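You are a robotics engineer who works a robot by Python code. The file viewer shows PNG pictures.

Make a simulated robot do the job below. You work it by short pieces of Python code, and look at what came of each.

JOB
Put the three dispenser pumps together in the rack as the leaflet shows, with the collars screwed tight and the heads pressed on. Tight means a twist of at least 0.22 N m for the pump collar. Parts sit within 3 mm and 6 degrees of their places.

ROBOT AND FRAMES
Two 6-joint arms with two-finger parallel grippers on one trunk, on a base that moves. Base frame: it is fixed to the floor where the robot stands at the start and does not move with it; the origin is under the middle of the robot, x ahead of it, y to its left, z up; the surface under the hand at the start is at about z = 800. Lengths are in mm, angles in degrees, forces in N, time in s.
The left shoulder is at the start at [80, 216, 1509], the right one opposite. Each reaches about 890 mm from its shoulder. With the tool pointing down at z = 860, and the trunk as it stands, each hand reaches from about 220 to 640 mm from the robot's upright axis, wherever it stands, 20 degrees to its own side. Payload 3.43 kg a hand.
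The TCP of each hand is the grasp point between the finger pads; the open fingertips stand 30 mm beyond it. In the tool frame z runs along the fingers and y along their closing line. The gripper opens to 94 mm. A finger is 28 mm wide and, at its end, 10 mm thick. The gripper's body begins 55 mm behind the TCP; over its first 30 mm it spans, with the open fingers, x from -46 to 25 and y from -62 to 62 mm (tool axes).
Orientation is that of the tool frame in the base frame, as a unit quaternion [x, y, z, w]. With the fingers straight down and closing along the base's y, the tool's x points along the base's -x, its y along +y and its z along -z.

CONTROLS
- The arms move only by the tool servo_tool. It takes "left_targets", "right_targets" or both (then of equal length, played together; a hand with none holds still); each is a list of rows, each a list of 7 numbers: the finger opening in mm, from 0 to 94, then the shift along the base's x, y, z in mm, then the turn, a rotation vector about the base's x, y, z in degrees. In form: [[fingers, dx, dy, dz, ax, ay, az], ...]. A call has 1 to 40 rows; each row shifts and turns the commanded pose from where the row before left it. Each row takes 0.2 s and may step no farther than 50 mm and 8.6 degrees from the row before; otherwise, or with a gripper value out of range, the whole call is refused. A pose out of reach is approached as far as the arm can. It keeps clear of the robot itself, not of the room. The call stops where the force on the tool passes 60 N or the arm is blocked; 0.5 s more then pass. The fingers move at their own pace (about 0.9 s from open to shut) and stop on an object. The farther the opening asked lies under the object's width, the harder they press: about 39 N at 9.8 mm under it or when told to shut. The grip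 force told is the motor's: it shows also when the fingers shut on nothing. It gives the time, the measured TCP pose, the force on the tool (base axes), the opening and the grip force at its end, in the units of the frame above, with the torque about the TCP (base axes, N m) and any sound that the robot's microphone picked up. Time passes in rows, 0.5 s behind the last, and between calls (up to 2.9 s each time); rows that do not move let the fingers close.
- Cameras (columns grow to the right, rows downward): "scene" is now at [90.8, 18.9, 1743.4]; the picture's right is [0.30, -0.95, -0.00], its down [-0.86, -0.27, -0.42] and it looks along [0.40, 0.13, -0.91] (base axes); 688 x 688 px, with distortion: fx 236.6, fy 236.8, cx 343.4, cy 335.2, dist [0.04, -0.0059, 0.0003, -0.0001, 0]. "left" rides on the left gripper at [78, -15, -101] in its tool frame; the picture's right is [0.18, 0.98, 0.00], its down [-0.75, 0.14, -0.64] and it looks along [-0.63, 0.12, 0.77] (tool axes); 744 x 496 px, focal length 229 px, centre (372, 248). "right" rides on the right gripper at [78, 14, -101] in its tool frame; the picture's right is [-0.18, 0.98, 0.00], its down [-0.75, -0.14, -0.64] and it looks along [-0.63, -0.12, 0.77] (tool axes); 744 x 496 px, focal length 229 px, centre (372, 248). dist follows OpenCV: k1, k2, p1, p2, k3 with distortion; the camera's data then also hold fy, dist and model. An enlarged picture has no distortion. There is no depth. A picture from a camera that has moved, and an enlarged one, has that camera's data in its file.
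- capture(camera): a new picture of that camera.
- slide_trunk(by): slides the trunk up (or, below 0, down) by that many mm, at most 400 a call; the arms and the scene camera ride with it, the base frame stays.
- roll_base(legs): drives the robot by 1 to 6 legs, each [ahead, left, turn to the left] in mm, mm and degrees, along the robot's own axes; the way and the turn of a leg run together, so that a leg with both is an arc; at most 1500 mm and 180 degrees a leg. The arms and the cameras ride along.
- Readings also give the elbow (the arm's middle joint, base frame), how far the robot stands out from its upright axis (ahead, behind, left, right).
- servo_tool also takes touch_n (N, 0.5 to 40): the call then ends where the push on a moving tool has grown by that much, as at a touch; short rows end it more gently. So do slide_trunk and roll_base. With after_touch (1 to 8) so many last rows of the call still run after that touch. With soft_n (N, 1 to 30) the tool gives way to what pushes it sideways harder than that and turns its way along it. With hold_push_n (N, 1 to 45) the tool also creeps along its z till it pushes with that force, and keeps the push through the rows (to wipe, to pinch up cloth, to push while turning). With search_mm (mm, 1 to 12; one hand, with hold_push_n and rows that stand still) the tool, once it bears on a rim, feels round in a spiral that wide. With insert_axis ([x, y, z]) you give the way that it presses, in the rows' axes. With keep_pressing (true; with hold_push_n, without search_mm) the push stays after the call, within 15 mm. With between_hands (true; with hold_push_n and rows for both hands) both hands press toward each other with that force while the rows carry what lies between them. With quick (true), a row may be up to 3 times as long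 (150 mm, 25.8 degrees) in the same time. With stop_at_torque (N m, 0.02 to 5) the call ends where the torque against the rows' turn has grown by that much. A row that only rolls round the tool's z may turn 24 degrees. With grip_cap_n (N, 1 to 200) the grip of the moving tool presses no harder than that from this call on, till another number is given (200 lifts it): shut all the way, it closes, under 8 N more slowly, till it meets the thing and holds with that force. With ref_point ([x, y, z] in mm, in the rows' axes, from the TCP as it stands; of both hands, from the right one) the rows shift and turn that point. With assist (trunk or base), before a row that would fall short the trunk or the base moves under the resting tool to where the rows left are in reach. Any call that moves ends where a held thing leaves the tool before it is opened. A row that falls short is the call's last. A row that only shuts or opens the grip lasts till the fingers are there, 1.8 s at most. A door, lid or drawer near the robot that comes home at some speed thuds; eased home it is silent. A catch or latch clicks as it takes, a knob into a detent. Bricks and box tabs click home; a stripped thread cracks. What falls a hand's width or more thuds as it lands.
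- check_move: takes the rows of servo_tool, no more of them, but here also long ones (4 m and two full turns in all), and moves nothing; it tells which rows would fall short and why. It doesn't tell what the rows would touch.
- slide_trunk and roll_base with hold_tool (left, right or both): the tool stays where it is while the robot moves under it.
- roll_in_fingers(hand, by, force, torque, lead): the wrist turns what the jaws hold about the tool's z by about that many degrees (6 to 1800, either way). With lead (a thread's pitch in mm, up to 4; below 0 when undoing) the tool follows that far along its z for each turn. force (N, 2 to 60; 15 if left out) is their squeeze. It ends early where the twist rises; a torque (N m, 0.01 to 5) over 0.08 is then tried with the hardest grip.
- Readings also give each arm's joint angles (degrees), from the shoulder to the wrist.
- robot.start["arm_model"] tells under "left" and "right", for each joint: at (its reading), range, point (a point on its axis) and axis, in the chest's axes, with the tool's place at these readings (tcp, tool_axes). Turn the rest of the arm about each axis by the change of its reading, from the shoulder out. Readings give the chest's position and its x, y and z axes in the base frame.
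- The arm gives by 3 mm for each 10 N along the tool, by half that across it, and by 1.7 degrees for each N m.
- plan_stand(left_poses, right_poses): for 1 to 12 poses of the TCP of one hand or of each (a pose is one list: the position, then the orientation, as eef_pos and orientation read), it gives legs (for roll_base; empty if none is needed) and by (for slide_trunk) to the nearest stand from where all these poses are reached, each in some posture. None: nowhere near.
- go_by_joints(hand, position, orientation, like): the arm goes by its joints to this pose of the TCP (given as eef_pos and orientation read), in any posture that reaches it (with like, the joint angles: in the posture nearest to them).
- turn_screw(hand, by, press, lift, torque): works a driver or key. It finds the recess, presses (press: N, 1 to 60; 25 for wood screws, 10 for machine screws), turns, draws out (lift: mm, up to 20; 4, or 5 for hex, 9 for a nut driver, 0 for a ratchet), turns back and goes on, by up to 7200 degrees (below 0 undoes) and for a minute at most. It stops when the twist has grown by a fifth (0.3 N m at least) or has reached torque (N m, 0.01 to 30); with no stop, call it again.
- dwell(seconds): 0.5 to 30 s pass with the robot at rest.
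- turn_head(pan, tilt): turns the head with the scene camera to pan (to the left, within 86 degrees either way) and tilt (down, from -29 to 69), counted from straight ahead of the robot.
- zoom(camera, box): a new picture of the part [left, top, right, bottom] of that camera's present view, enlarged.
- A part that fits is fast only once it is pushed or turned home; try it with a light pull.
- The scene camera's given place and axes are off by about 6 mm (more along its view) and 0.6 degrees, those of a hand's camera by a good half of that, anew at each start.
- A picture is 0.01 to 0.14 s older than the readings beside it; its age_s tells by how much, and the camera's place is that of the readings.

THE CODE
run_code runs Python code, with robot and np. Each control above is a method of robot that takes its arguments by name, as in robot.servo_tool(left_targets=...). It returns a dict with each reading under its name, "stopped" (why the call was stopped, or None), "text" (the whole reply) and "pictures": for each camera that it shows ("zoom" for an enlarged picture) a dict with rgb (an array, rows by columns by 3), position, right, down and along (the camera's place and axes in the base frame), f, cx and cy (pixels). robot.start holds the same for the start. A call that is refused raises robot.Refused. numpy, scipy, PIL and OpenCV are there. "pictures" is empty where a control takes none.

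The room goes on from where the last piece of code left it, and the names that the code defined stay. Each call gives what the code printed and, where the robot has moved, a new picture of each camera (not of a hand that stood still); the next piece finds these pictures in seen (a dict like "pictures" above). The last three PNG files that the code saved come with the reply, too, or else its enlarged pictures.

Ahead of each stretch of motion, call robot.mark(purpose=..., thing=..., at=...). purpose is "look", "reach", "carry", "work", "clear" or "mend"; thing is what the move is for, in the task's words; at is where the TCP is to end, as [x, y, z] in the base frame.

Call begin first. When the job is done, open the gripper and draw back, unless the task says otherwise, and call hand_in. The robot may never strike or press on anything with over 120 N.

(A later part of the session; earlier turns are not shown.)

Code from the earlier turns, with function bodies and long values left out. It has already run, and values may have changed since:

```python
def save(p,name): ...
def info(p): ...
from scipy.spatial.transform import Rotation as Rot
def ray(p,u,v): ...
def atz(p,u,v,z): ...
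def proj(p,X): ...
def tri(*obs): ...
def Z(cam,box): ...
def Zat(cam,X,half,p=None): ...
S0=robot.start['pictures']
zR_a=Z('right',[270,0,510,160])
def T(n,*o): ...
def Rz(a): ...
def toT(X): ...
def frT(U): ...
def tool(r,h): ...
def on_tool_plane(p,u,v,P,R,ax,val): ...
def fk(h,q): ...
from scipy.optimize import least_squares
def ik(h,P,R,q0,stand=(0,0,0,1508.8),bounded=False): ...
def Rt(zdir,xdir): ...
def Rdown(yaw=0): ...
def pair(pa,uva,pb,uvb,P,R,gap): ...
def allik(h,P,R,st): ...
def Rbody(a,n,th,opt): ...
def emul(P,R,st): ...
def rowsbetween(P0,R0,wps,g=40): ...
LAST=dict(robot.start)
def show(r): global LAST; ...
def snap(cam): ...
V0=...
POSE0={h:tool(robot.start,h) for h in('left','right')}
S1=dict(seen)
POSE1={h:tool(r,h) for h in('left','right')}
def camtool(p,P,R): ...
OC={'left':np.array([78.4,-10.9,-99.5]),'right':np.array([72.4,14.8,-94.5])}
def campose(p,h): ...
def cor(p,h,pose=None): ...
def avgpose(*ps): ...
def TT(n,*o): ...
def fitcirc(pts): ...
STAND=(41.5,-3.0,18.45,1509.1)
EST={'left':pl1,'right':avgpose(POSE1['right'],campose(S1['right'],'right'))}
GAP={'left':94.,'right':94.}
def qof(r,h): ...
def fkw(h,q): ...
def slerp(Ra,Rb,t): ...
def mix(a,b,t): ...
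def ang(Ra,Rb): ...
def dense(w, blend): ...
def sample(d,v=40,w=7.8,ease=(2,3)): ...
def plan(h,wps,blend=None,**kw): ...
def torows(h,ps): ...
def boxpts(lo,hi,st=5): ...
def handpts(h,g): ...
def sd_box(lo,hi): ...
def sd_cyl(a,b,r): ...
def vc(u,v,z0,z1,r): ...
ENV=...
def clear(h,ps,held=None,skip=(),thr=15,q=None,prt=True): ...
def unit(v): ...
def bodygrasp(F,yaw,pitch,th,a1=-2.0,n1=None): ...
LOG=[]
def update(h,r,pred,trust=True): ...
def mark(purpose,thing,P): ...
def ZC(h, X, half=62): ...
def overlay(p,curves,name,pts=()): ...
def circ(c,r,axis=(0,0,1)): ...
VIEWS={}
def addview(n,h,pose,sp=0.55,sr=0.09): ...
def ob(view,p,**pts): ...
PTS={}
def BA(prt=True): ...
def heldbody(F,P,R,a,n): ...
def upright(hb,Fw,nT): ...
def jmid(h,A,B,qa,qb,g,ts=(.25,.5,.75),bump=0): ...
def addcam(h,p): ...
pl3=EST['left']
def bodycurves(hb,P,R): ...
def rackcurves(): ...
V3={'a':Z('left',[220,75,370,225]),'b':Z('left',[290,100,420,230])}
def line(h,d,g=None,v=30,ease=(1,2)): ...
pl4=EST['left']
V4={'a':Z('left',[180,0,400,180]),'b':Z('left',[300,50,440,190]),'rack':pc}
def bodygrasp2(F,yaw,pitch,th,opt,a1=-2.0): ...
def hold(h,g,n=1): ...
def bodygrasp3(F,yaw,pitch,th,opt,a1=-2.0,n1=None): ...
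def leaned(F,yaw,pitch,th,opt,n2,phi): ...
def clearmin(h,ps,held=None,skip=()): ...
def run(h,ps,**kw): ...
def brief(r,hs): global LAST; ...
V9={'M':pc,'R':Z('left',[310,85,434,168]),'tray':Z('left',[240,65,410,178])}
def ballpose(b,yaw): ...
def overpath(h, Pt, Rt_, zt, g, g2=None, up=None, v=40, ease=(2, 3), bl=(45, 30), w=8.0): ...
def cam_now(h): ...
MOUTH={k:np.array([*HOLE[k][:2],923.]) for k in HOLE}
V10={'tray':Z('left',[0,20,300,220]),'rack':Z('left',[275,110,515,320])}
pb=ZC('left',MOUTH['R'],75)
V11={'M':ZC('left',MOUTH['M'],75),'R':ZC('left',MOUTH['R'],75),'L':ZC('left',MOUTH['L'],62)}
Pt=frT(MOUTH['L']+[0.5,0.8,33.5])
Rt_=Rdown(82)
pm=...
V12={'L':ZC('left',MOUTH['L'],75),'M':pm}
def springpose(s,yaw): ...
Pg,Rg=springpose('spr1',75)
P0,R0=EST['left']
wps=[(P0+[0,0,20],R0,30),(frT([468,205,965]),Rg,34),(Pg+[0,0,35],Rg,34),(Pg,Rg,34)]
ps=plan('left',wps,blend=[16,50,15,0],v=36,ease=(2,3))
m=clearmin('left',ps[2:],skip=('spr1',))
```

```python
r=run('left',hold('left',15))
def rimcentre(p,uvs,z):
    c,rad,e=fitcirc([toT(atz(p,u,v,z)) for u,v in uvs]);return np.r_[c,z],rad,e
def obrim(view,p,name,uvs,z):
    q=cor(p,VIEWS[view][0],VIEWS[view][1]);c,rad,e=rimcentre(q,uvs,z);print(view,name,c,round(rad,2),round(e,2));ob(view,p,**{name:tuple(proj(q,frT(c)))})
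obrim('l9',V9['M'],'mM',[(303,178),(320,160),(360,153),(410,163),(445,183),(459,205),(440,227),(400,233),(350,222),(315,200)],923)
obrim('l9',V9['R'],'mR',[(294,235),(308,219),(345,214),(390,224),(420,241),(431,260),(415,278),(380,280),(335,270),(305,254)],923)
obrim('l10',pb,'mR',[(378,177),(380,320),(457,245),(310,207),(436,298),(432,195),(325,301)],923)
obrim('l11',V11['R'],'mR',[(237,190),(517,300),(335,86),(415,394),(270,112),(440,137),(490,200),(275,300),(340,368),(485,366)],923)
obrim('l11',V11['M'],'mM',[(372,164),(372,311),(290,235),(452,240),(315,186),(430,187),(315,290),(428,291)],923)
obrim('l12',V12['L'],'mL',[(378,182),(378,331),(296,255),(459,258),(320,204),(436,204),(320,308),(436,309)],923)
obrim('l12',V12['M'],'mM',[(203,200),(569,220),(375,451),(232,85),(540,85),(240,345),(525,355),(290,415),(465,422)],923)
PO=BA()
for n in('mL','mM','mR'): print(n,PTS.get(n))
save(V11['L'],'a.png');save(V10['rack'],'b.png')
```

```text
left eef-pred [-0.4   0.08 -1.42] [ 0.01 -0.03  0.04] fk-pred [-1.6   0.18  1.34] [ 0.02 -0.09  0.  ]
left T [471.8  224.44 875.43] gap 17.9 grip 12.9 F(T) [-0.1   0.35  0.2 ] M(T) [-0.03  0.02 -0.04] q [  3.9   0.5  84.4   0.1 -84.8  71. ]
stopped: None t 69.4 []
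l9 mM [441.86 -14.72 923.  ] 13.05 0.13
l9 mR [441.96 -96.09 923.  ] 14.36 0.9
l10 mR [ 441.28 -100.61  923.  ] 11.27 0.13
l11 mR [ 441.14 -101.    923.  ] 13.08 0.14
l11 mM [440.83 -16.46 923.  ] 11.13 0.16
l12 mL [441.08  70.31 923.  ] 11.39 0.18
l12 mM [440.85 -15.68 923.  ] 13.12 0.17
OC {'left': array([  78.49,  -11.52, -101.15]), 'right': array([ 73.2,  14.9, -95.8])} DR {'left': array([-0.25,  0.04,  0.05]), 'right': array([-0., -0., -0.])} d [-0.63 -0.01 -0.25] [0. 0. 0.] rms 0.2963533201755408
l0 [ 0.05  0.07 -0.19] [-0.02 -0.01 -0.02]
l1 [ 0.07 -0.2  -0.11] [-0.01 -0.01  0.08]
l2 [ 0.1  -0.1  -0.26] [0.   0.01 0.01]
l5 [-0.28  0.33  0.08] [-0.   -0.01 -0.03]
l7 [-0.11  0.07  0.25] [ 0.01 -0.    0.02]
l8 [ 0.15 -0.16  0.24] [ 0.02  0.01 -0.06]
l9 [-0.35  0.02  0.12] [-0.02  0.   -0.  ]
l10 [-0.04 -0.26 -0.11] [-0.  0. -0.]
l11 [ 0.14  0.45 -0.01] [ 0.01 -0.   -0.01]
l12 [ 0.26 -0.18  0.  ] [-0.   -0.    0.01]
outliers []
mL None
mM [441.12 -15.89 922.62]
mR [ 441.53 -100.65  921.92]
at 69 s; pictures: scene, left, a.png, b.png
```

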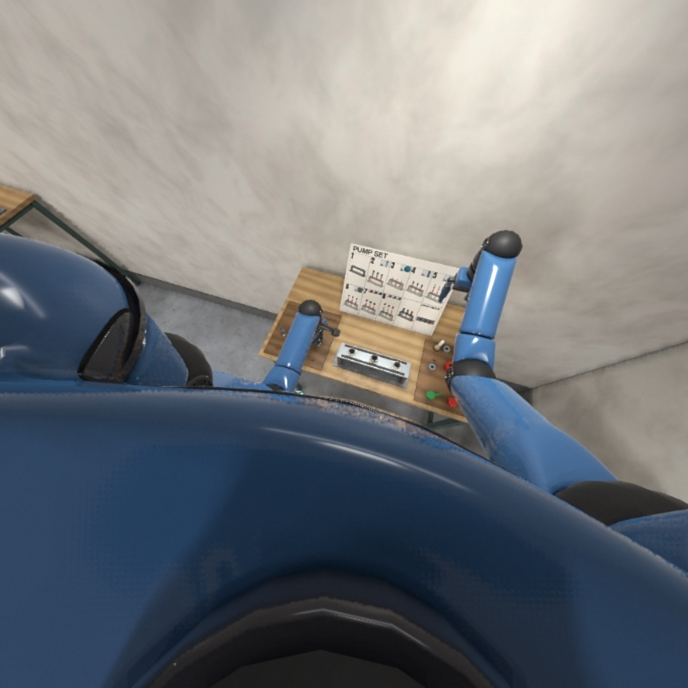

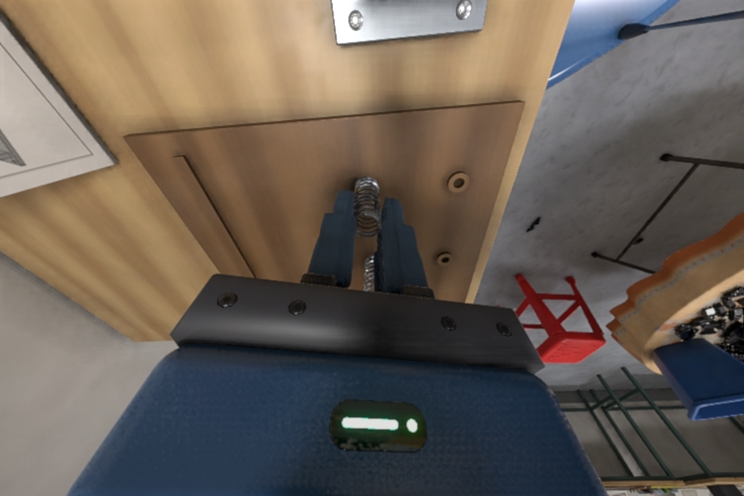

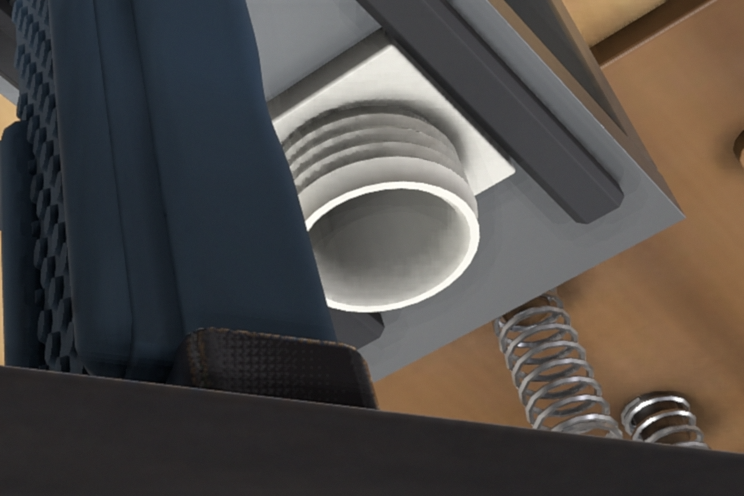

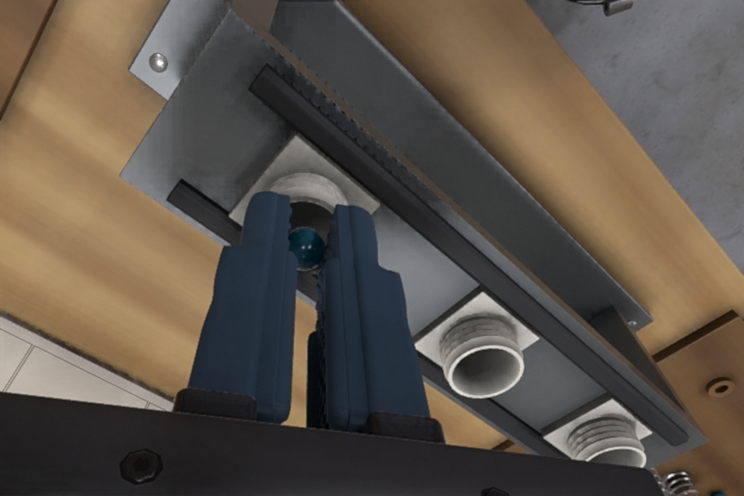

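```python
FKP={'left':np.zeros(15),'right':np.zeros(15)};DATA={'left':[],'right':[]}
for h,pred,obs,f,q in LOG:
    if not DATA[h] or np.abs(DATA[h][-1][0]-q).max()>0.35: DATA[h].append((q,obs[0]))
def fkc(h,q,x=None):
    x=FKP[h] if x is None else x
    P,R=fkw(h,np.array(q)+x[6:12]);D=Rot.from_rotvec(x[3:6],degrees=True).as_matrix();c=np.array([STAND[0],STAND[1],STAND[3]])
    return D@(P+R@x[12:15]-c)+c+x[:3],D@R
def fitfk(h,prt=True):
    def f(x):
        res=list(x/np.r_[[2]*3,[.15]*3,[.15]*6,[1.]*3])
        for q,(P,R) in DATA[h]:
            p,r_=fkc(h,q,x);res+=list((p-P)/.85)+list(Rot.from_matrix(r_@R.T).as_rotvec(degrees=True)/.12)
        return np.array(res)
    s=least_squares(f,FKP[h]);FKP[h]=s.x;e=s.fun[15:].reshape(-1,6)
    if prt: print(h,len(e),s.x,'rms mm',e[:,:3].std(0)*.85,'deg',e[:,3:].std(0)*.12)
fitfk('left')
def wavg(ps,ws):
    ws=np.array(ws,float)/np.sum(ws);return sum(w*p[0] for p,w in zip(ps,ws)),Rot.from_matrix(np.array([p[1] for p in ps])).mean(ws).as_matrix()
def update(h,r,pred,trust=True):
    e=tool(r,h);q=qof(r,h);c=campose(robot.capture(camera=h)['pictures'][h],h)
    if not DATA[h] or np.abs(DATA[h][-1][0]-q).max()>0.35: DATA[h]+= [(q,e),(q,c)];fitfk(h,False)
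    f=fkc(h,q);m=wavg([e,c,f],[1,1,2.5 if len(DATA[h])>8 else 0.5])
    d=np.linalg.norm(m[0]-pred[0]);EST[h]=wavg([m,pred],[4.5,1. if d<2.5 else 0.01])
    print(h,'vs plan: eef',toT(e[0]-pred[0]),'cam',toT(c[0]-pred[0]),'fk',toT(f[0]-pred[0]),'rot',toT(Rot.from_matrix(m[1]@pred[1].T).as_rotvec(degrees=True)))
update('left',LAST,(frT([471.7,224.3,876.8]),EST['left'][1]))
MOUTH={'L':np.array([441.2,69.5,922.5]),'M':np.array([441.1,-15.9,922.5]),'R':np.array([441.3,-100.8,922.5])}
SL=toT(EST['left'][0])[2]-807.5;print('TCP to spring foot',SL)
def heldcyl(z0,z1,rad): return np.vstack([circ([0,0,z],rad)[::5] for z in np.linspace(z0,z1,8)])
HS=heldcyl(16,SL,9.2);del ENV['spr1']
P0,R0=EST['left'];Rt_=Rdown(62);Pt=frT(MOUTH['R']+[0,0,SL+5])
ps=plan('left',[(P0+[0,0,125],R0,15),(frT([445,60,1022]),slerp(R0,Rt_,.5),15),(Pt+[0,0,20],Rt_,15),(Pt,Rt_,15)],blend=[50,80,16,0],v=40,ease=(2,4))
Q=clear('left',ps,held=HS,thr=20)
if clearmin('left',ps[2:-3],HS)>10 and Q[:,4].min()>-113:
    mark('carry','spring',Pt-[0,0,40]);r=run('left',ps)
    P,R=EST['left'];pa=ZC('left',MOUTH['R']+[0,0,12],62)
    overlay(pa,[circ(MOUTH['R'],r_) for r_ in(11.2,13)]+[circ(toT(P+R[:,2]*z),9.2) for z in(SL,SL-53.5)],'ov.png');save(pa,'a.png')
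```

```text
left 23 [ 1.22  0.73 -0.24 -0.    0.02  0.    0.03 -0.02 -0.04  0.02  0.07  0.01  0.1  -0.41  0.43] rms mm [0.68 0.44 0.67] deg [0.08 0.09 0.09]
left vs plan: eef [-0.16  0.19 -2.3 ] cam [ 0.7  -0.2  -2.06] fk [ 0.    0.57 -0.66] rot [-0.04 -0.05  0.03]
TCP to spring foot 68.20820028940727
15 rows; clearances {('held', 'table'): (11.7, 0), ('held', 'trayL'): (6.0, 0), ('held', 'bodyR'): (4.5, 14)} 
 qmin [ -43.05   -0.59   86.49    0.02 -110.21   71.04    0.  ] 
 qmax [  3.9   14.19 109.99   0.15 -86.86 104.9    0.  ] 
 qend [ -43.05   14.07   88.66    0.02 -102.73  104.9     0.  ] max dq 6.952667990360197
left vs plan: eef [-0.55 -0.62  0.49] cam [ 0.75 -0.33  1.28] fk [-0.27 -0.03  0.09] rot [0.17 0.33 0.03]
left T [ 441.21 -100.99  996.07] gap 18.0 grip 13.2 F(T) [-0.19 -0.25 -0.7 ] M(T) [-0.03 -0.    0.  ] q [ -43.2   14.1   88.8    0.1 -103.3  105.1]
stopped: None t 72.8 []
at 73 s; pictures: scene, left, ov.png, a.png
```

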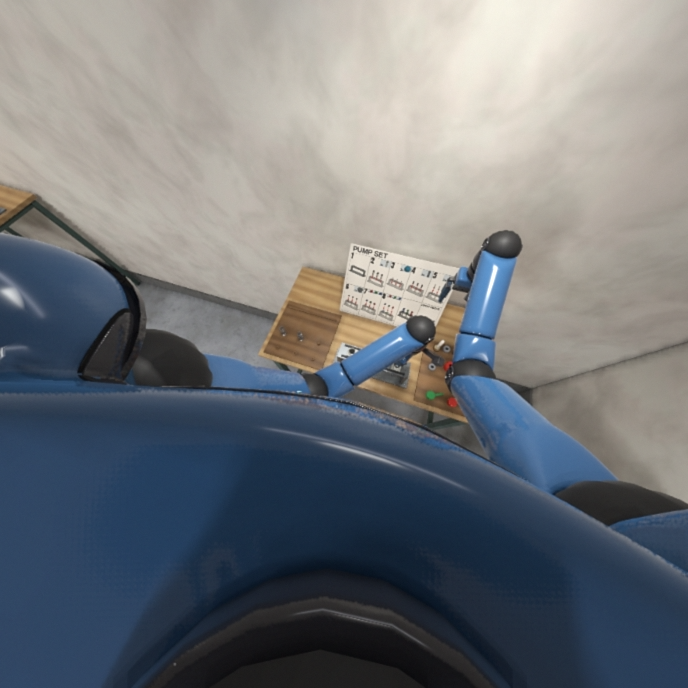

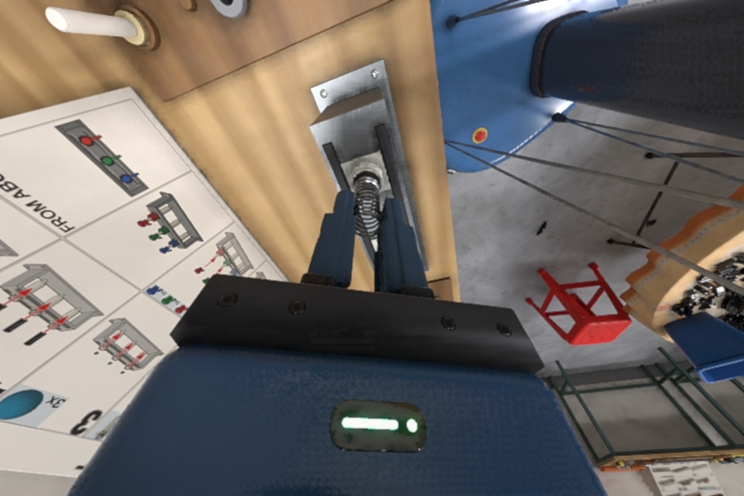

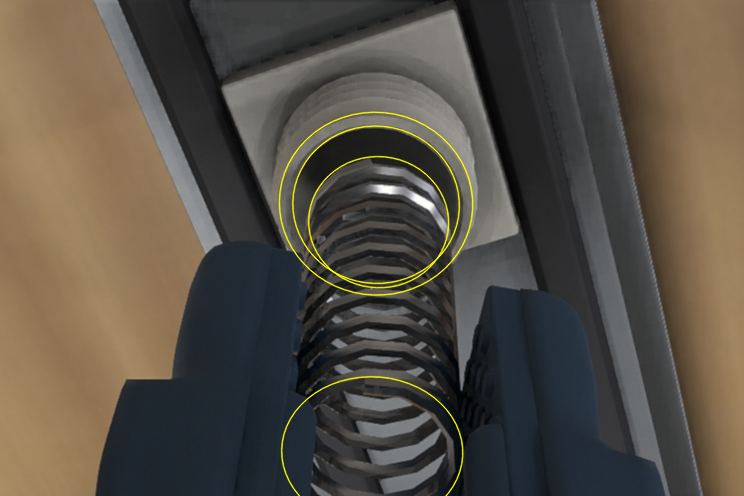

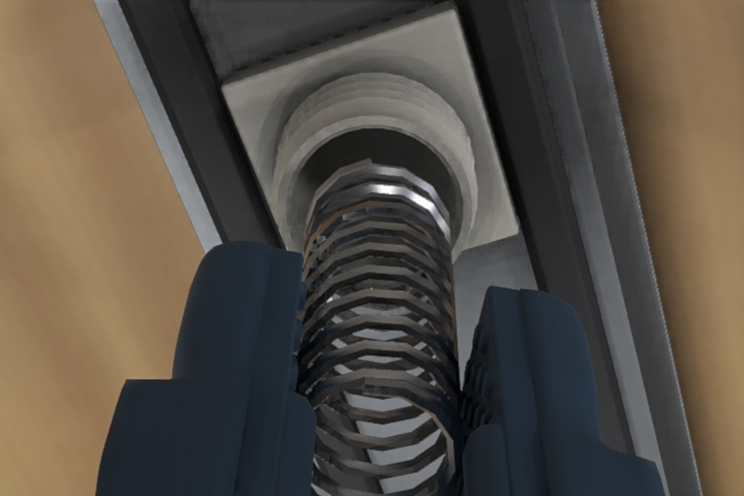

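```python
def feed_spring(k):
    P,R=EST['left'];Pt=frT(MOUTH[k]+[0,0,32.5])
    r=run('left',plan('left',[(Pt,R,15)],blend=[0],v=5,ease=(0,0)),touch_n=5)
    return r['stopped'] is None
def fetch_spring(s,yaw=80):
    Pg,Rg=springpose(s,yaw);Pg=Pg+[0,0,-0.5];P0,R0=EST['left']
    wps=[(P0+[0,0,20],R0,30),(Pg+frT([-4,-25,92]),Rg,34),(Pg+[0,0,35],Rg,34),(Pg,Rg,34)]
    ps=plan('left',wps,blend=[16,60,15,0],v=42,ease=(2,3))
    m=clearmin('left',ps[2:],skip=(s,));print('clear',m);assert m>10
    mark('reach','spring',Pg);return run('left',ps+[(Pg,Rg,34),(Pg,Rg,15)])
def carry_spring(s,k,yaw):
    global SL,HS
    SL=toT(EST['left'][0])[2]-807.5;HS=heldcyl(16,SL,9.2);del ENV[s]
    P0,R0=EST['left'];Rt_=Rdown(yaw);Pt=frT(MOUTH[k]+[0,0,SL+5])
    ps=plan('left',[(P0+[0,0,125],R0,15),((P0+Pt)/2*[1,1,0]+[0,0,1022],slerp(R0,Rt_,.5),15),(Pt+[0,0,20],Rt_,15),(Pt,Rt_,15)],blend=[50,80,16,0],v=40,ease=(2,4))
    Q=clear('left',ps,held=HS,thr=20)
    assert clearmin('left',ps[2:-3],HS)>10 and Q[:,4].min()>-113.5
    mark('carry','spring',Pt-[0,0,40]);r=run('left',ps)
    P,R=EST['left'];pa=ZC('left',MOUTH[k]+[0,0,12],62)
    overlay(pa,[circ(MOUTH[k],r_) for r_ in(11.2,13)]+[circ(toT(P+R[:,2]*z),9.2) for z in(SL,SL-53.5)],'ov.png')
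if feed_spring('R'):
    mark('clear','spring',EST['left'][0]);r=run('left',hold('left',28))
    save(ZC('left',MOUTH['R'],70),'a.png')
    r=fetch_spring('spr2')
    if 16.5<r['left_finger_gap']<19.5: carry_spring('spr2','M',82)
    save(ZC('left',MOUTH['R'],62),'b.png')
```

```text
left vs plan: eef [-0.74 -0.56  0.2 ] cam [ 0.33 -1.01 -1.94] fk [-0.71 -0.65 -0.99] rot [ 0.    0.06 -0.  ]
left T [ 440.9  -101.38  954.23] gap 18.0 grip 13.2 F(T) [ 0.51 -0.06 -0.2 ] M(T) [ 0.02 -0.01  0.03] q [-43.3  13.8  81.7   0.1 -95.9 105.1]
stopped: None t 75.0 []
left vs plan: eef [-0.22  0.4   1.17] cam [ 0.85 -0.07 -0.88] fk [0.48 0.24 0.33] rot [-0.04 -0.03  0.06]
left T [ 441.24 -101.21  954.43] gap 27.8 grip 0.0 F(T) [ 0.16 -1.11  0.5 ] M(T) [-0.02 -0.02  0.02] q [-43.2  13.8  81.8   0.1 -95.9 105.1]
stopped: None t 75.8 []
clear 18.686985550801865
left vs plan: eef [0.81 0.38 1.2 ] cam [0.84 0.85 1.51] fk [-0.09  0.18  1.07] rot [0.19 0.01 0.15]
left T [471.87 305.12 877.48] gap 18.3 grip 14.2 F(T) [ 0.44 -0.25 -0.1 ] M(T) [-0.   -0.01  0.01] q [ 16.3   2.8  82.   -0.2 -84.8  63.7]
stopped: None t 79.9 []
15 rows; clearances {('held', 'table'): (11.7, 0), ('held', 'trayL'): (6.0, 0), ('held', 'bodyM'): (4.5, 14)} 
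 qmin [ -33.87   -0.7    84.11   -0.15 -110.81   63.65    0.  ] 
 qmax [ 16.3    5.94 111.26   0.02 -86.84 115.72   0.  ] 
 qend [ -33.87    5.76   99.88    0.02 -105.65  115.72    0.  ] max dq 6.8958745883160475
left vs plan: eef [-0.87 -1.09  0.12] cam [-1.41 -1.2   0.17] fk [-0.6  -0.54 -0.43] rot [-0.03 -0.21 -0.33]
left T [440.41 -16.56 997.34] gap 18.3 grip 14.7 F(T) [-0.25  0.51 -0.1 ] M(T) [ 0.03  0.01 -0.01] q [ -34.2    5.4  100.4   -0.1 -105.6  115.7]
stopped: None t 83.4 []
at 83 s; pictures: scene, left, a.png, ov.png, b.png
```

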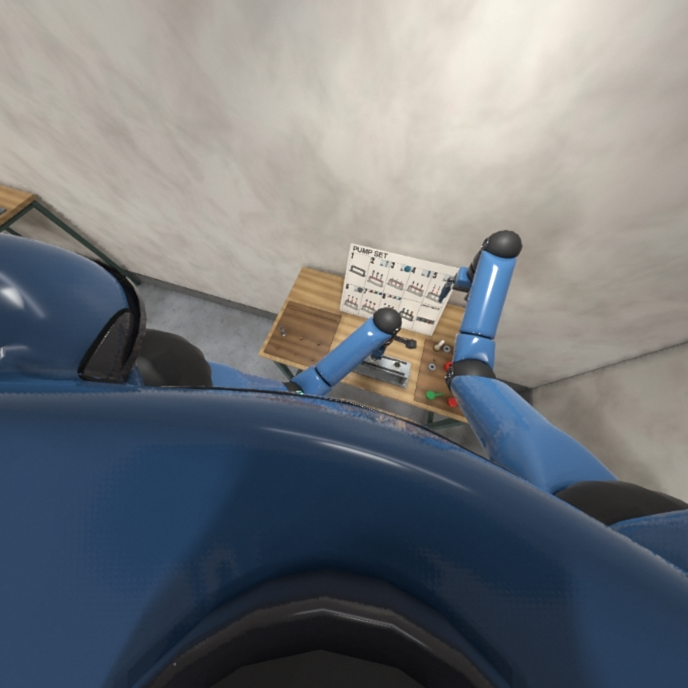

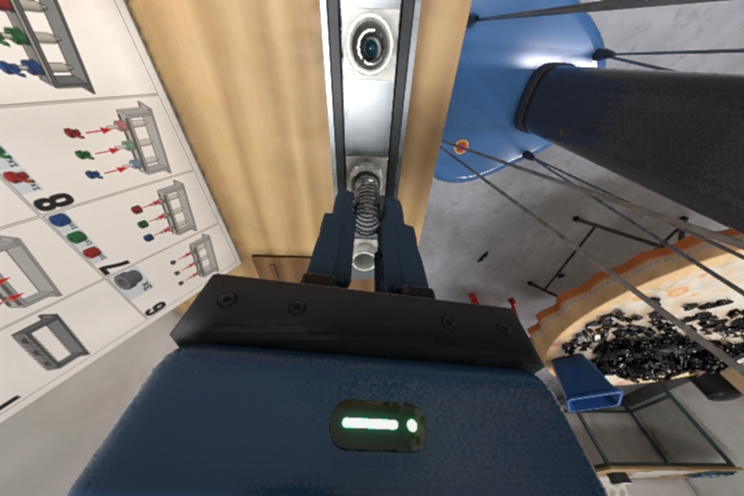

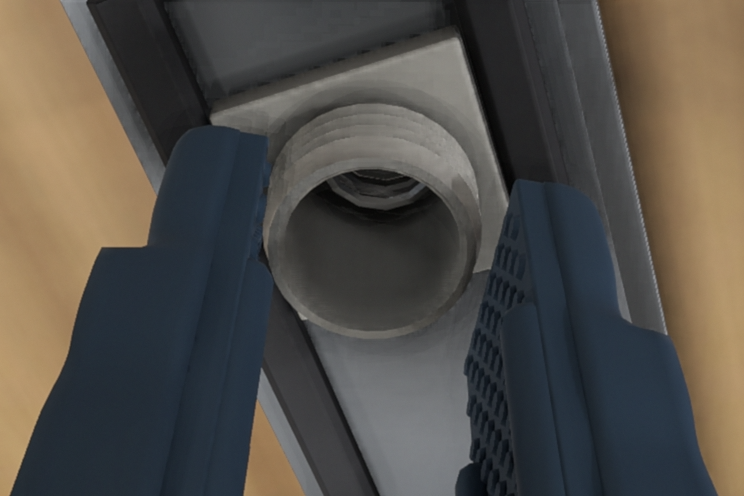

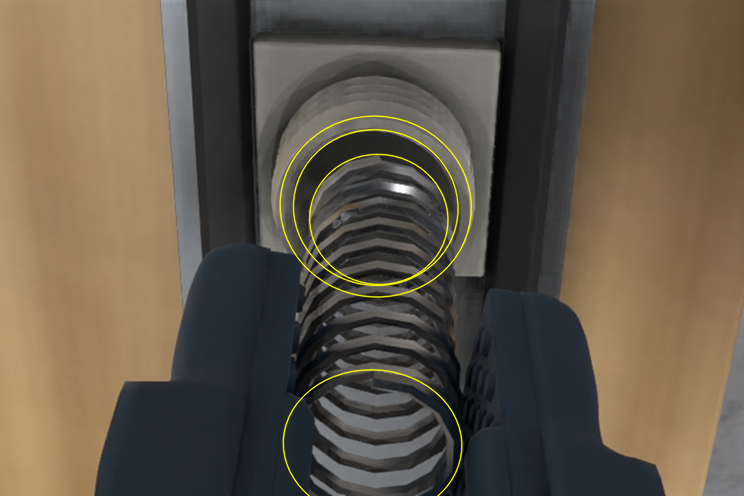

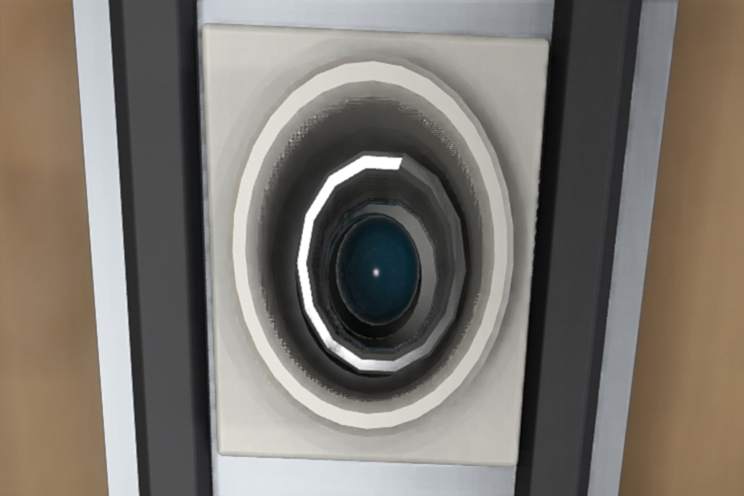

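```python
if feed_spring('M'):
    mark('clear','spring',EST['left'][0]);r=run('left',hold('left',28))
    save(ZC('left',MOUTH['M'],70),'a.png')
    r=fetch_spring('spr3')
    if 16.5<r['left_finger_gap']<19.5: carry_spring('spr3','L',82)
    save(ZC('left',MOUTH['M'],62),'b.png')
```

```text
left vs plan: eef [-0.87  0.49 -2.5 ] cam [-0.02  1.7  -2.46] fk [-1.18  0.11 -1.63] rot [ 0.05  0.05 -0.12]
left T [440.4  -15.45 953.36] gap 18.3 grip 14.2 F(T) [-0.29  0.41  0.2 ] M(T) [-0.01  0.01 -0.03] q [-34.2   4.7  93.4  -0.1 -98.  115.6]
stopped: None t 85.5 []
left vs plan: eef [ 0.24  0.02 -0.96] cam [ 1.1   1.18 -0.85] fk [-0.1   0.22  0.01] rot [-0.   -0.03  0.04]
left T [440.6  -15.14 953.04] gap 28.5 grip 0.1 F(T) [-0.57 -0.76  0.1 ] M(T) [ 0.02 -0.02  0.  ] q [-34.1   4.7  93.4  -0.1 -98.  115.6]
stopped: None t 86.3 []
clear 18.908232310826975
left vs plan: eef [ 0.77 -0.64  3.  ] cam [ 1.68 -0.44  0.95] fk [ 1.23 -0.49  2.18] rot [-0.13  0.18  0.15]
left T [472.43 384.69 878.21] gap 18.5 grip 14.3 F(T) [-0.19  0.38  0.  ] M(T) [ 0.04 -0.04 -0.01] q [ 27.4   8.1  75.7   0.  -84.   52.6]
stopped: None t 90.0 []
15 rows; clearances {('held', 'table'): (11.6, 0), ('held', 'trayL'): (5.9, 0), ('held', 'bodyL'): (4.5, 14)} 
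 qmin [ -22.11   -1.84   77.87    0.01 -111.08   52.6     0.  ] 
 qmax [ 27.37   7.93 112.86   0.05 -85.99 103.96   0.  ] 
 qend [ -22.11   -0.43  107.26    0.01 -106.84  103.96    0.  ] max dq 6.972362842277306
left vs plan: eef [-1.08  0.13 -1.11] cam [-1.82  1.25 -2.21] fk [-0.39  1.04 -0.91] rot [ 0.15 -0.27  0.23]
left T [440.49  70.22 997.19] gap 18.5 grip 14.2 F(T) [ 0.67 -0.54  0.3 ] M(T) [0.03 0.01 0.  ] q [ -22.3   -0.9  107.8   -0.3 -106.7  104.3]
stopped: None t 93.4 []
at 93 s; pictures: scene, left, a.png, ov.png, b.png
```

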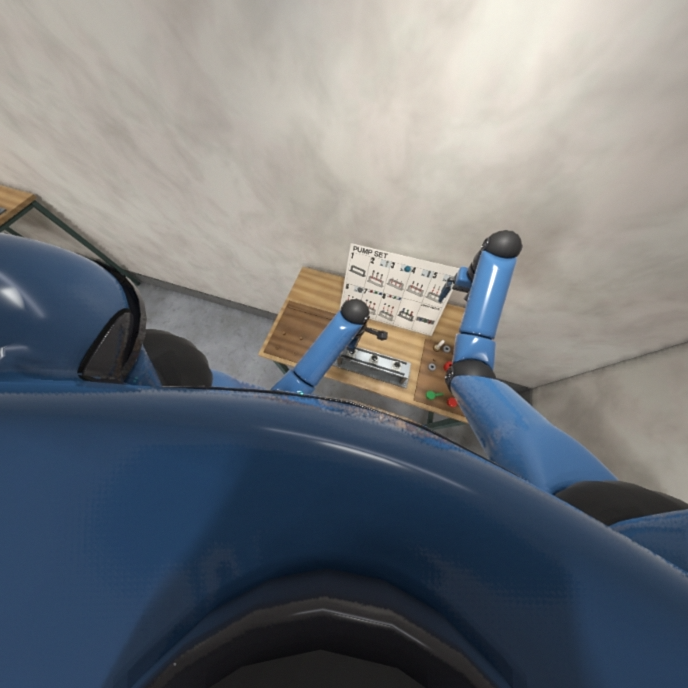

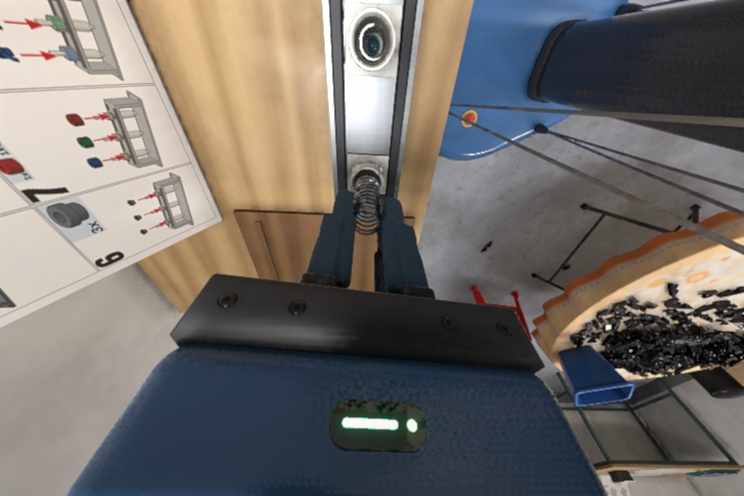

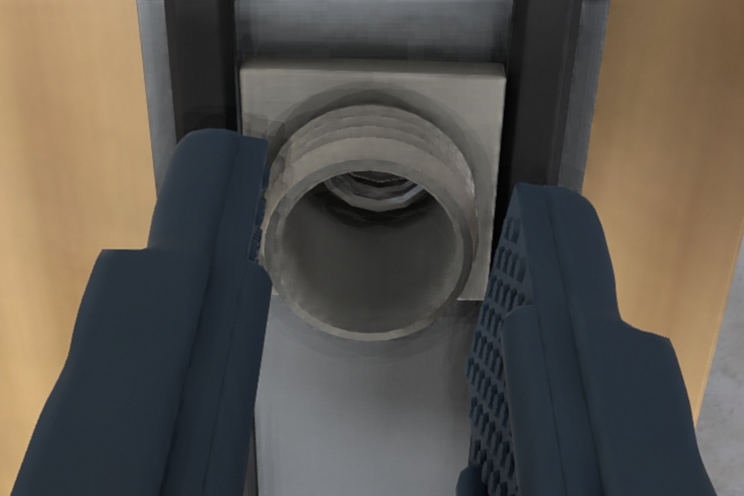

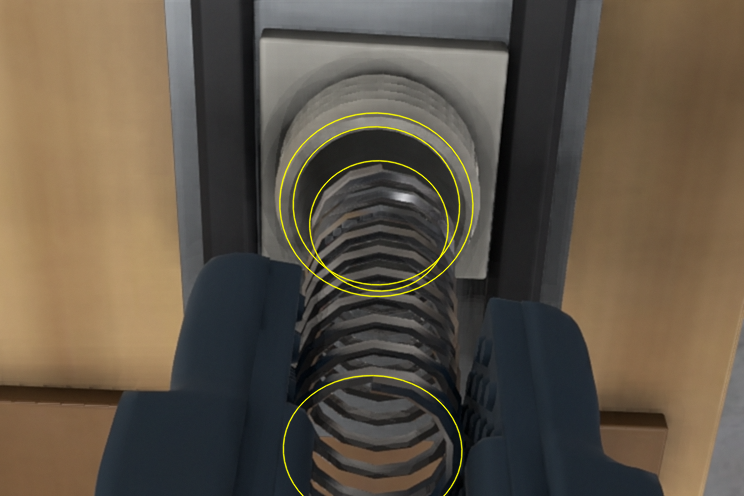

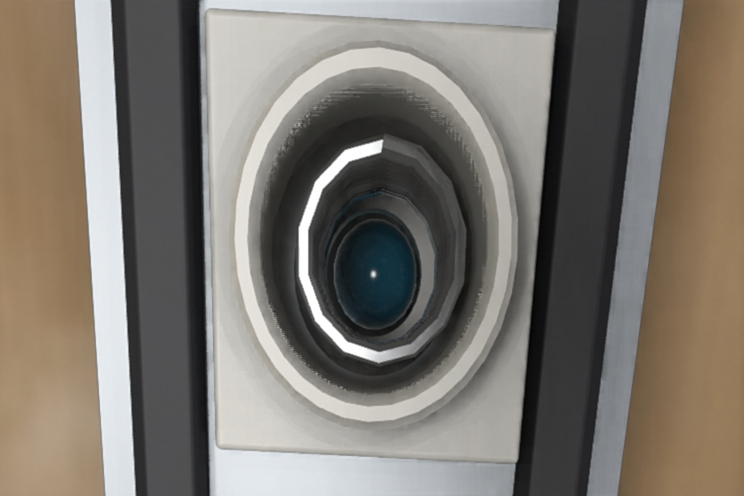

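```python
if feed_spring('L'):
    mark('clear','spring',EST['left'][0]);r=run('left',hold('left',28))
    save(ZC('left',MOUTH['L'],70),'a.png')
R1={'a':Z('right',[200,45,370,158]),'b':Z('right',[165,0,355,127])}
save(R1['a'],'r1a.png');save(R1['b'],'r1b.png')
```

```text
left vs plan: eef [ 0.25 -0.31 -0.3 ] cam [ 0.43 -1.28  0.31] fk [0.22 0.08 0.42] rot [ 0.05 -0.06  0.01]
left T [441.42  69.24 955.19] gap 18.5 grip 15.2 F(T) [-0.41  0.35 -0.3 ] M(T) [ 0.02 -0.03 -0.02] q [-22.4  -1.5 100.9  -0.3 -99.2 104.4]
stopped: None t 95.6 []
left vs plan: eef [-0.04 -0.25 -0.19] cam [ 0.28 -1.28  0.49] fk [-0.23 -0.23  0.23] rot [ 0.01 -0.02 -0.05]
left T [441.36  68.86 955.35] gap 28.4 grip 0.0 F(T) [ 0.6   0.22 -0.3 ] M(T) [-0.02  0.01 -0.01] q [-22.5  -1.5 100.9  -0.3 -99.2 104.4]
stopped: None t 96.4 []
at 96 s; pictures: scene, left, a.png, r1a.png, r1b.png
```

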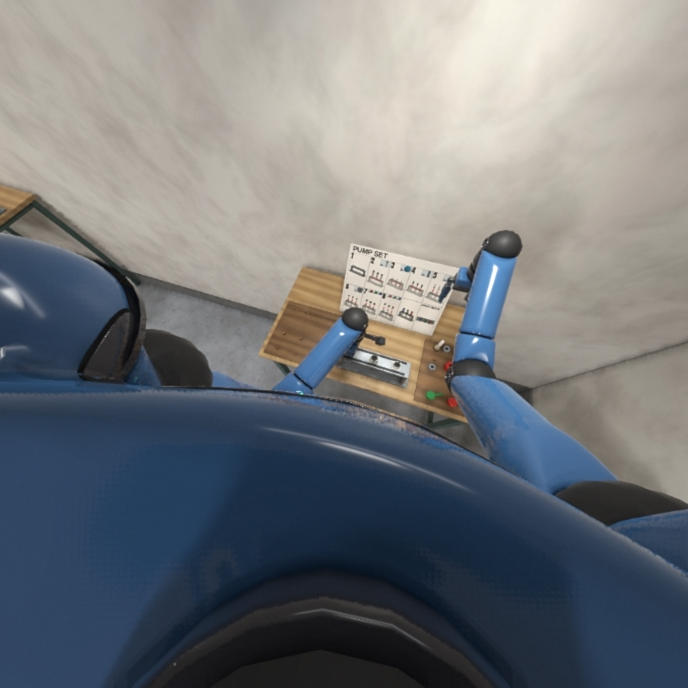

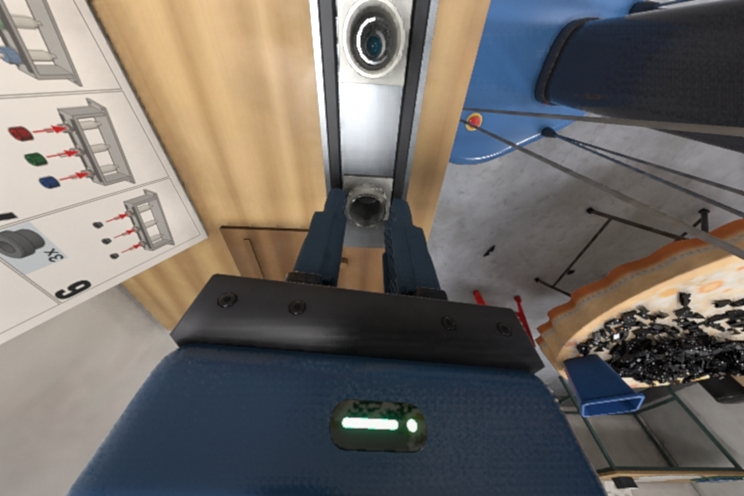

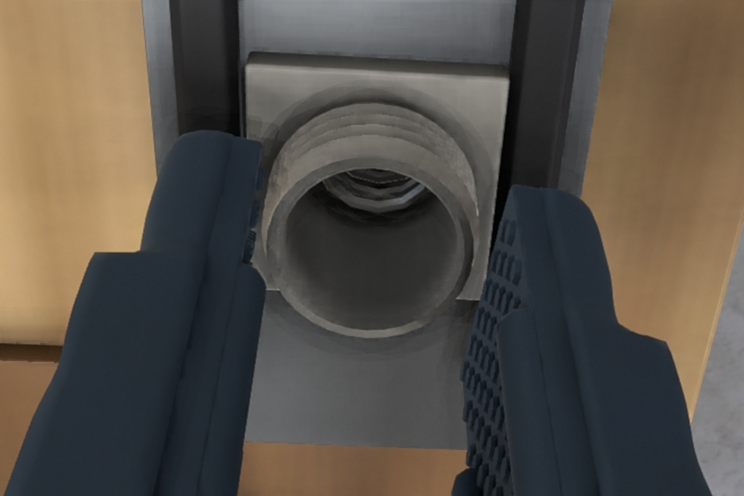

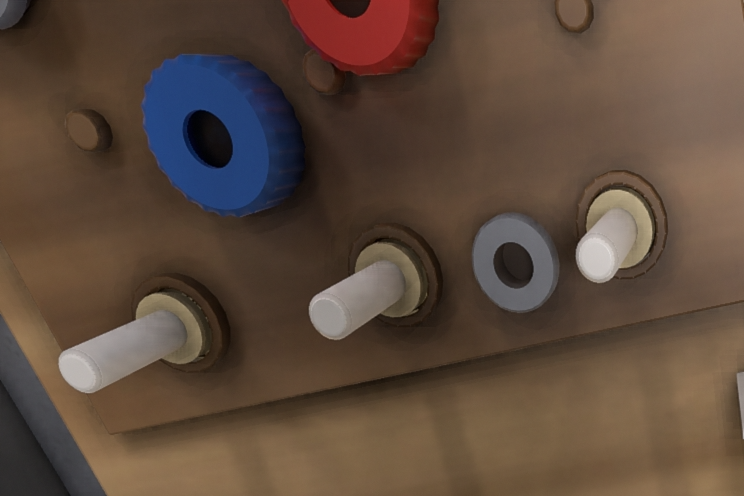

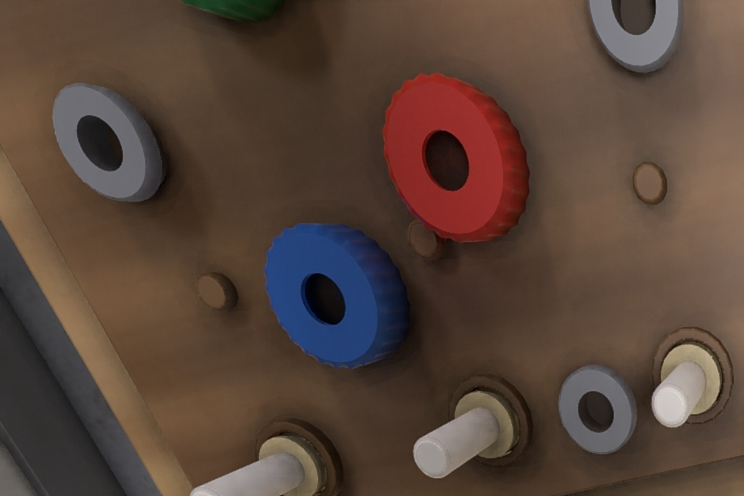

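```python
pr0=avgpose(POSE0['right'],campose(S0['right'],'right'));pr1=avgpose(POSE1['right'],campose(S1['right'],'right'),tool(LAST,'right'),campose(R1['a'],'right'))
addview('r0','right',pr0,.55,.09);addview('r1','right',pr1,.45,.07);addview('l3','left',pl3);addview('l4','left',pl4)
a0,a1,a2=V0['right']
ob('r0',a0,cG=(504,442),hB=(171,233))
ob('r0',a1,cG=(207,95),cR=(463,223),cB=(325,399),buC=(104,331),buB=(603,407),peg1=(656,154),peg3=(184,421))
ob('r0',a2,pA=(634,173),pB=(357,308),pC=(118,424),tc=(720,108),pAh=(561,114),pBh=(322,234),pCh=(112,341))
ob('r0',zR_a,buA=(601,212))
ob('r1',R1['a'],pA=(595,259),pB=(328,316),pC=(78,371),buB=(513,265),cB=(208,139),peg3=(85,130),pAh=(618,229),pBh=(388,279),pCh=(168,327))
ob('r1',R1['b'],cR=(446,160),buC=(99,143),peg1=(649,184))
ob('l3',V3['a'],pA=(196,271),pB=(250,142),pC=(293,35),cB=(379,198),cR=(406,284),cG=(539,237),buA=(428,406),buB=(249,301),buC=(485,163),peg1=(355,393),hB=(679,191),hR=(672,295))
ob('l3',V3['b'],hG=(478,381))
ob('l4',V4['a'],pA=(149,233),pB=(221,113),pC=(276,21),cB=(370,214),cR=(398,296),cG=(540,259),buA=(421,421),buB=(227,310),buC=(483,194),peg1=(343,409))
ob('l4',V4['b'],hB=(489,110),hR=(486,231),hG=(481,377))
ob('l9',V9['tray'],pA=(125,142),pB=(185,90),pC=(232,50),cB=(309,211),cR=(341,262),cG=(486,251),buA=(368,350),buC=(422,214),hB=(634,238))
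PO=BA()
for n in PTS:
    if n[0] in'pch' or n[:2] in('bu','tc'): print(n,PTS[n])
```

```text
OC {'left': array([  78.44,  -11.52, -101.45]), 'right': array([ 73.3 ,  14.93, -95.62])} DR {'left': array([-0.25,  0.06,  0.04]), 'right': array([ 0.08, -0.  , -0.07])} d [-0.64 -0.   -0.52] [ 0.07 -0.06  0.16] rms 0.2706529383739273
l0 [ 0.08  0.06 -0.2 ] [-0.03 -0.01 -0.02]
l1 [ 0.07 -0.18 -0.11] [-0.01 -0.01  0.07]
l2 [ 0.11 -0.06 -0.25] [0.   0.01 0.01]
l5 [-0.29  0.28  0.09] [-0.   -0.   -0.03]
l7 [-0.12  0.08  0.25] [ 0.01 -0.    0.02]
l8 [ 0.13 -0.17  0.22] [ 0.02  0.01 -0.06]
l9 [-0.33 -0.01  0.29] [-0.06  0.    0.  ]
l10 [-0.03 -0.27 -0.11] [-0.  0. -0.]
l11 [ 0.13  0.44 -0.02] [ 0.01 -0.   -0.01]
l12 [ 0.27 -0.16  0.  ] [-0.   -0.    0.01]
r0 [ 0.07 -0.08 -0.02] [-0.01 -0.02  0.  ]
r1 [-0.09 -0.04 -0.01] [-0.    0.01  0.  ]
l3 [-0.05  0.27 -0.06] [0.03 0.   0.01]
l4 [ 0.1  -0.1  -0.06] [ 0.01 -0.   -0.01]
outliers []
buA [ 513.48 -247.02  825.29]
buB [ 610.08 -291.66  825.55]
buC [ 512.3  -421.71  825.68]
cB [ 561.65 -369.35  833.55]
cG [ 473.94 -363.84  833.52]
cR [ 536.45 -313.59  833.49]
hB [ 397.5  -414.78  838.37]
hG [ 397.79 -256.4   838.75]
hR [ 397.59 -334.4   839.04]
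pA [ 606.76 -255.73  881.89]
pAh [ 606.73 -255.65  822.24]
pB [ 606.62 -335.32  882.17]
pBh [ 606.56 -335.03  821.26]
pC [ 606.79 -414.84  882.16]
pCh [ 606.25 -414.68  822.01]
peg1 [ 552.13 -255.68  813.94]
peg3 [ 551.92 -415.69  812.28]
at 96 s; pictures: none, as the robot has not moved
```

```python
def dia(view,p,uvs,z):
    q=cor(p,VIEWS[view][0],PO[view]);c,rad,e=rimcentre(q,uvs,z);return c,round(2*rad,2),round(e,2)
print('stem top',dia('r0',a2,[(611,172),(657,172),(634,150),(633,194),(650,188),(617,188)],880.5))
print('piston head',dia('r0',a2,[(526,112),(597,104),(562,77),(548,149),(534,90),(587,85)],821.8))
print('bush',dia('r0',a1,[(61,331),(145,331),(104,286),(106,377),(73,298),(134,363)],825.5),dia('r0',a1,[(83,331),(125,331),(104,309),(104,354)],825.5))
print('collar',dia('r0',a1,[(135,95),(278,92),(207,2),(207,178)],832),dia('r0',a1,[(181,95),(233,95),(206,64),(207,127)],833.5))
print('head',dia('r0',a0,[(106,215),(237,255),(160,149),(182,318)],837))
TRAY={'pA':(882.2,5.6),'pB':(882.2,5.6),'pC':(882.2,5.6),'buA':(825.5,13),'buB':(825.5,13),'buC':(825.5,13),'cB':(833.5,17.5),'cG':(833.5,17.5),'cR':(833.5,17.5),'hB':(839,13.5),'hG':(839,13.5),'hR':(839,13.5)}
for k,(z,rad) in TRAY.items(): ENV[k]=vc(*PTS[k][:2],805,z,rad)
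for k in('pA','pB','pC'): ENV['s'+k]=vc(*PTS[k][:2],805,815,14.5)
for k in('peg1','peg3'): ENV[k]=vc(*PTS[k][:2],805,814,4.5)
EST['right']=PO['r1'];DATA['right']=[(qof(LAST,'right'),pr1)]*3;fitfk('right')
# left hand's resting place
Rp=Rot.from_rotvec(frT([-30,0,0]),degrees=True).as_matrix()@Rdown(10);Pp=frT([430,265,995]);print(toT(Rp[:,2]),toT(Pp+Rp@OC['left']))
pp=cor(dict(S1['left']),'left',(Pp,Rp));print([proj(pp,frT(MOUTH[k]+[0,0,dz])) for k in MOUTH for dz in(0,70)])
P0,R0=EST['left'];psL=plan('left',[(P0+[0,0,30],R0,28),(Pp,Rp,28)],blend=[25,0],v=35)
clear('left',psL,thr=20)
def pistonpose(k,yaw): return frT([*PTS[k][:2],882.1-20+30]),Rdown(yaw)
Pg,Rg=pistonpose('pA',-70)
psR=plan('right',[(Pg+[0,0,75],Rg,34),(Pg+[0,0,32],Rg,34)],blend=[30,0],v=35)
clear('right',psR+[(Pg,Rg,34)],thr=30)
print(robot.check_move(left_targets=torows('left',psL))['text'],robot.check_move(right_targets=torows('right',psR+[(Pg,Rg,34)]))['text'])
```

```text
stem top (array([ 607.36, -254.77,  880.5 ]), np.float64(12.56), np.float64(0.44))
piston head (array([ 606.32, -256.04,  821.8 ]), np.float64(21.83), np.float64(0.53))
bush (array([ 512.68, -422.22,  825.5 ]), np.float64(26.24), np.float64(0.09)) (array([ 512.68, -421.83,  825.5 ]), np.float64(13.1), np.float64(0.02))
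collar (array([ 473.89, -363.82,  832.  ]), np.float64(39.32), np.float64(0.12)) (array([ 474.31, -363.87,  833.5 ]), np.float64(14.16), np.float64(0.0))
head (array([ 397.78, -415.19,  837.  ]), np.float64(31.52), np.float64(0.11))
right 3 [ 1.02  0.4  -0.65  0.03 -0.02  0.01  0.01  0.03  0.02 -0.    0.05  0.01 -0.27  0.01  0.16] rms mm [0. 0. 0.] deg [0. 0. 0.]
[ 0.   -0.5  -0.87] [ 354.75  294.1  1095.34]
[array([238.52, 112.09]), array([153.64, 108.47]), array([181.87,  76.36]), array([87.69, 62.74]), array([132.42,  45.46]), array([32.31, 24.65])]
13 rows; clearances {('finger', 'bodyL'): (8.0, 0)} 
 qmin [ -22.26   -8.38  101.44   -0.22 -113.64   -9.38    0.  ] 
 qmax [ 28.07  -0.19 112.74  28.75 -98.92 104.04   0.  ] 
 qend [  28.07   -0.19  101.44   28.75 -113.64   -9.38    0.  ] max dq 12.096491373767961
14 rows; clearances {('finger', 'pA'): (11.4, 13)} 
 qmin [  -1.08   22.17   54.23   -0.   -113.85    3.52    0.  ] 
 qmax [  3.02  31.17  82.7    0.01 -78.8   67.14   0.  ] 
 qend [  3.02  24.57  54.23  -0.   -78.8   67.14   0.  ] max dq 8.664660480987195
every row is in reach every row is in reach
at 96 s; pictures: scene
```

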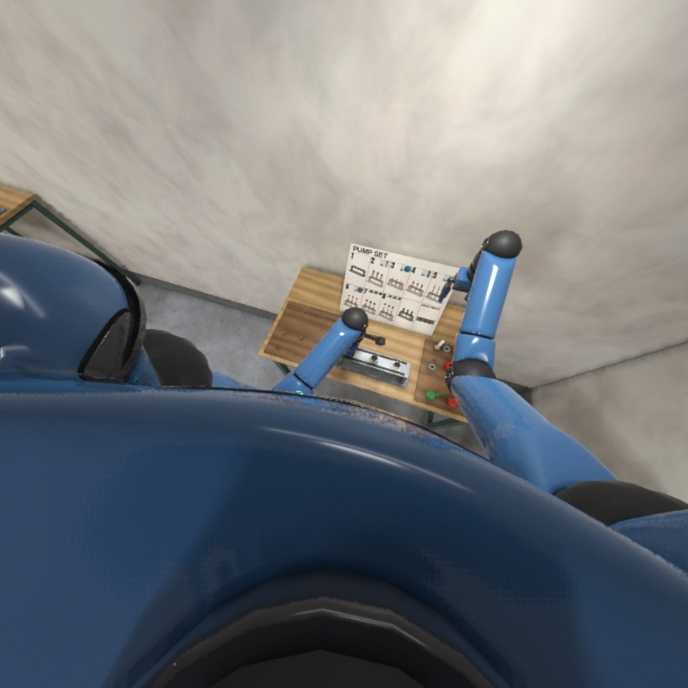

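```python
def run2(psL,psR,**kw):
    n=max(len(psL),len(psR));psL=psL+[psL[-1]]*(n-len(psL));psR=psR+[psR[-1]]*(n-len(psR))
    r=robot.servo_tool(left_targets=torows('left',psL),right_targets=torows('right',psR),**kw)
    for h,ps in(('left',psL),('right',psR)): GAP[h]=ps[-1][2];update(h,r,ps[-1][:2])
    brief(r,['left','right']);return r
Rp=Rot.from_rotvec(frT([0,-10,0]),degrees=True).as_matrix()@Rot.from_rotvec(frT([-28,0,0]),degrees=True).as_matrix()@Rdown(15);Pp=frT([445,270,985])
pp=cor(dict(S1['left']),'left',(Pp,Rp));print(toT(Rp[:,2]),[proj(pp,frT(MOUTH[k]+[0,0,dz])) for k in MOUTH for dz in(0,70)])
P0,R0=EST['left'];psL=plan('left',[(P0+[0,0,28],R0,28),(Pp,Rp,28)],blend=[25,0],v=35)
Q=clear('left',psL,thr=20)
for k in('cB','cG','cR'): ENV[k]=vc(*PTS[k][:2],805,833.5,20)
for k in('hB','hG','hR'): ENV[k]=vc(*PTS[k][:2],805,839,16)
if Q[:,4].min()>-112:
    mark('reach','piston',Pg);r=run2(psL,psR)
    pa=ZC('right',PTS['pA']-[0,0,25],80)
    overlay(pa,[circ(PTS['pA'],6),circ(PTS['pAh'],10.5),circ(PTS['buB'],13)],'ov.png')
```

```text
[ 0.15 -0.47 -0.87] [array([214.65,  58.79]), array([106.4,  53.4]), array([144.52,  10.06]), array([ 20.56, -10.57]), array([ 81.21, -33.58]), array([-54.44, -66.1 ])]
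13 rows; clearances {('finger', 'bodyL'): (7.8, 0)} 
 qmin [ -22.21   -9.73  102.39   -0.22 -104.07  -10.5     0.  ] 
 qmax [ 29.19  -1.24 112.78  29.96 -94.26 103.9    0.  ] 
 qend [  29.19   -2.64  102.44   29.96 -104.07  -10.5     0.  ] max dq 12.245371027789389
left vs plan: eef [-1.55 -0.51  0.  ] cam [-0.83 -0.79  0.42] fk [-1.77 -0.95 -0.01] rot [ 0.35  0.21 -0.08]
right vs plan: eef [ 0.27 -0.85 -0.5 ] cam [-0.06 -0.81 -0.97] fk [ 0.14 -0.85 -0.21] rot [-0.21 -0.21 -0.05]
left T [443.76 269.33 985.07] gap 28.4 grip 0.0 F(T) [0.44 0.06 0.2 ] M(T) [0.01 0.02 0.01] q [  29.1   -3.1  103.2   29.6 -104.4  -10.4]
right T [ 606.85 -256.41  923.58] gap 34.1 grip 0.0 F(T) [-0.6   0.09 -0.6 ] M(T) [-0.03  0.04 -0.02] q [  3.1  22.3  63.8  -0.1 -85.8  67.2]
stopped: None t 99.5 []
at 99 s; pictures: scene, right, left, ov.png
```

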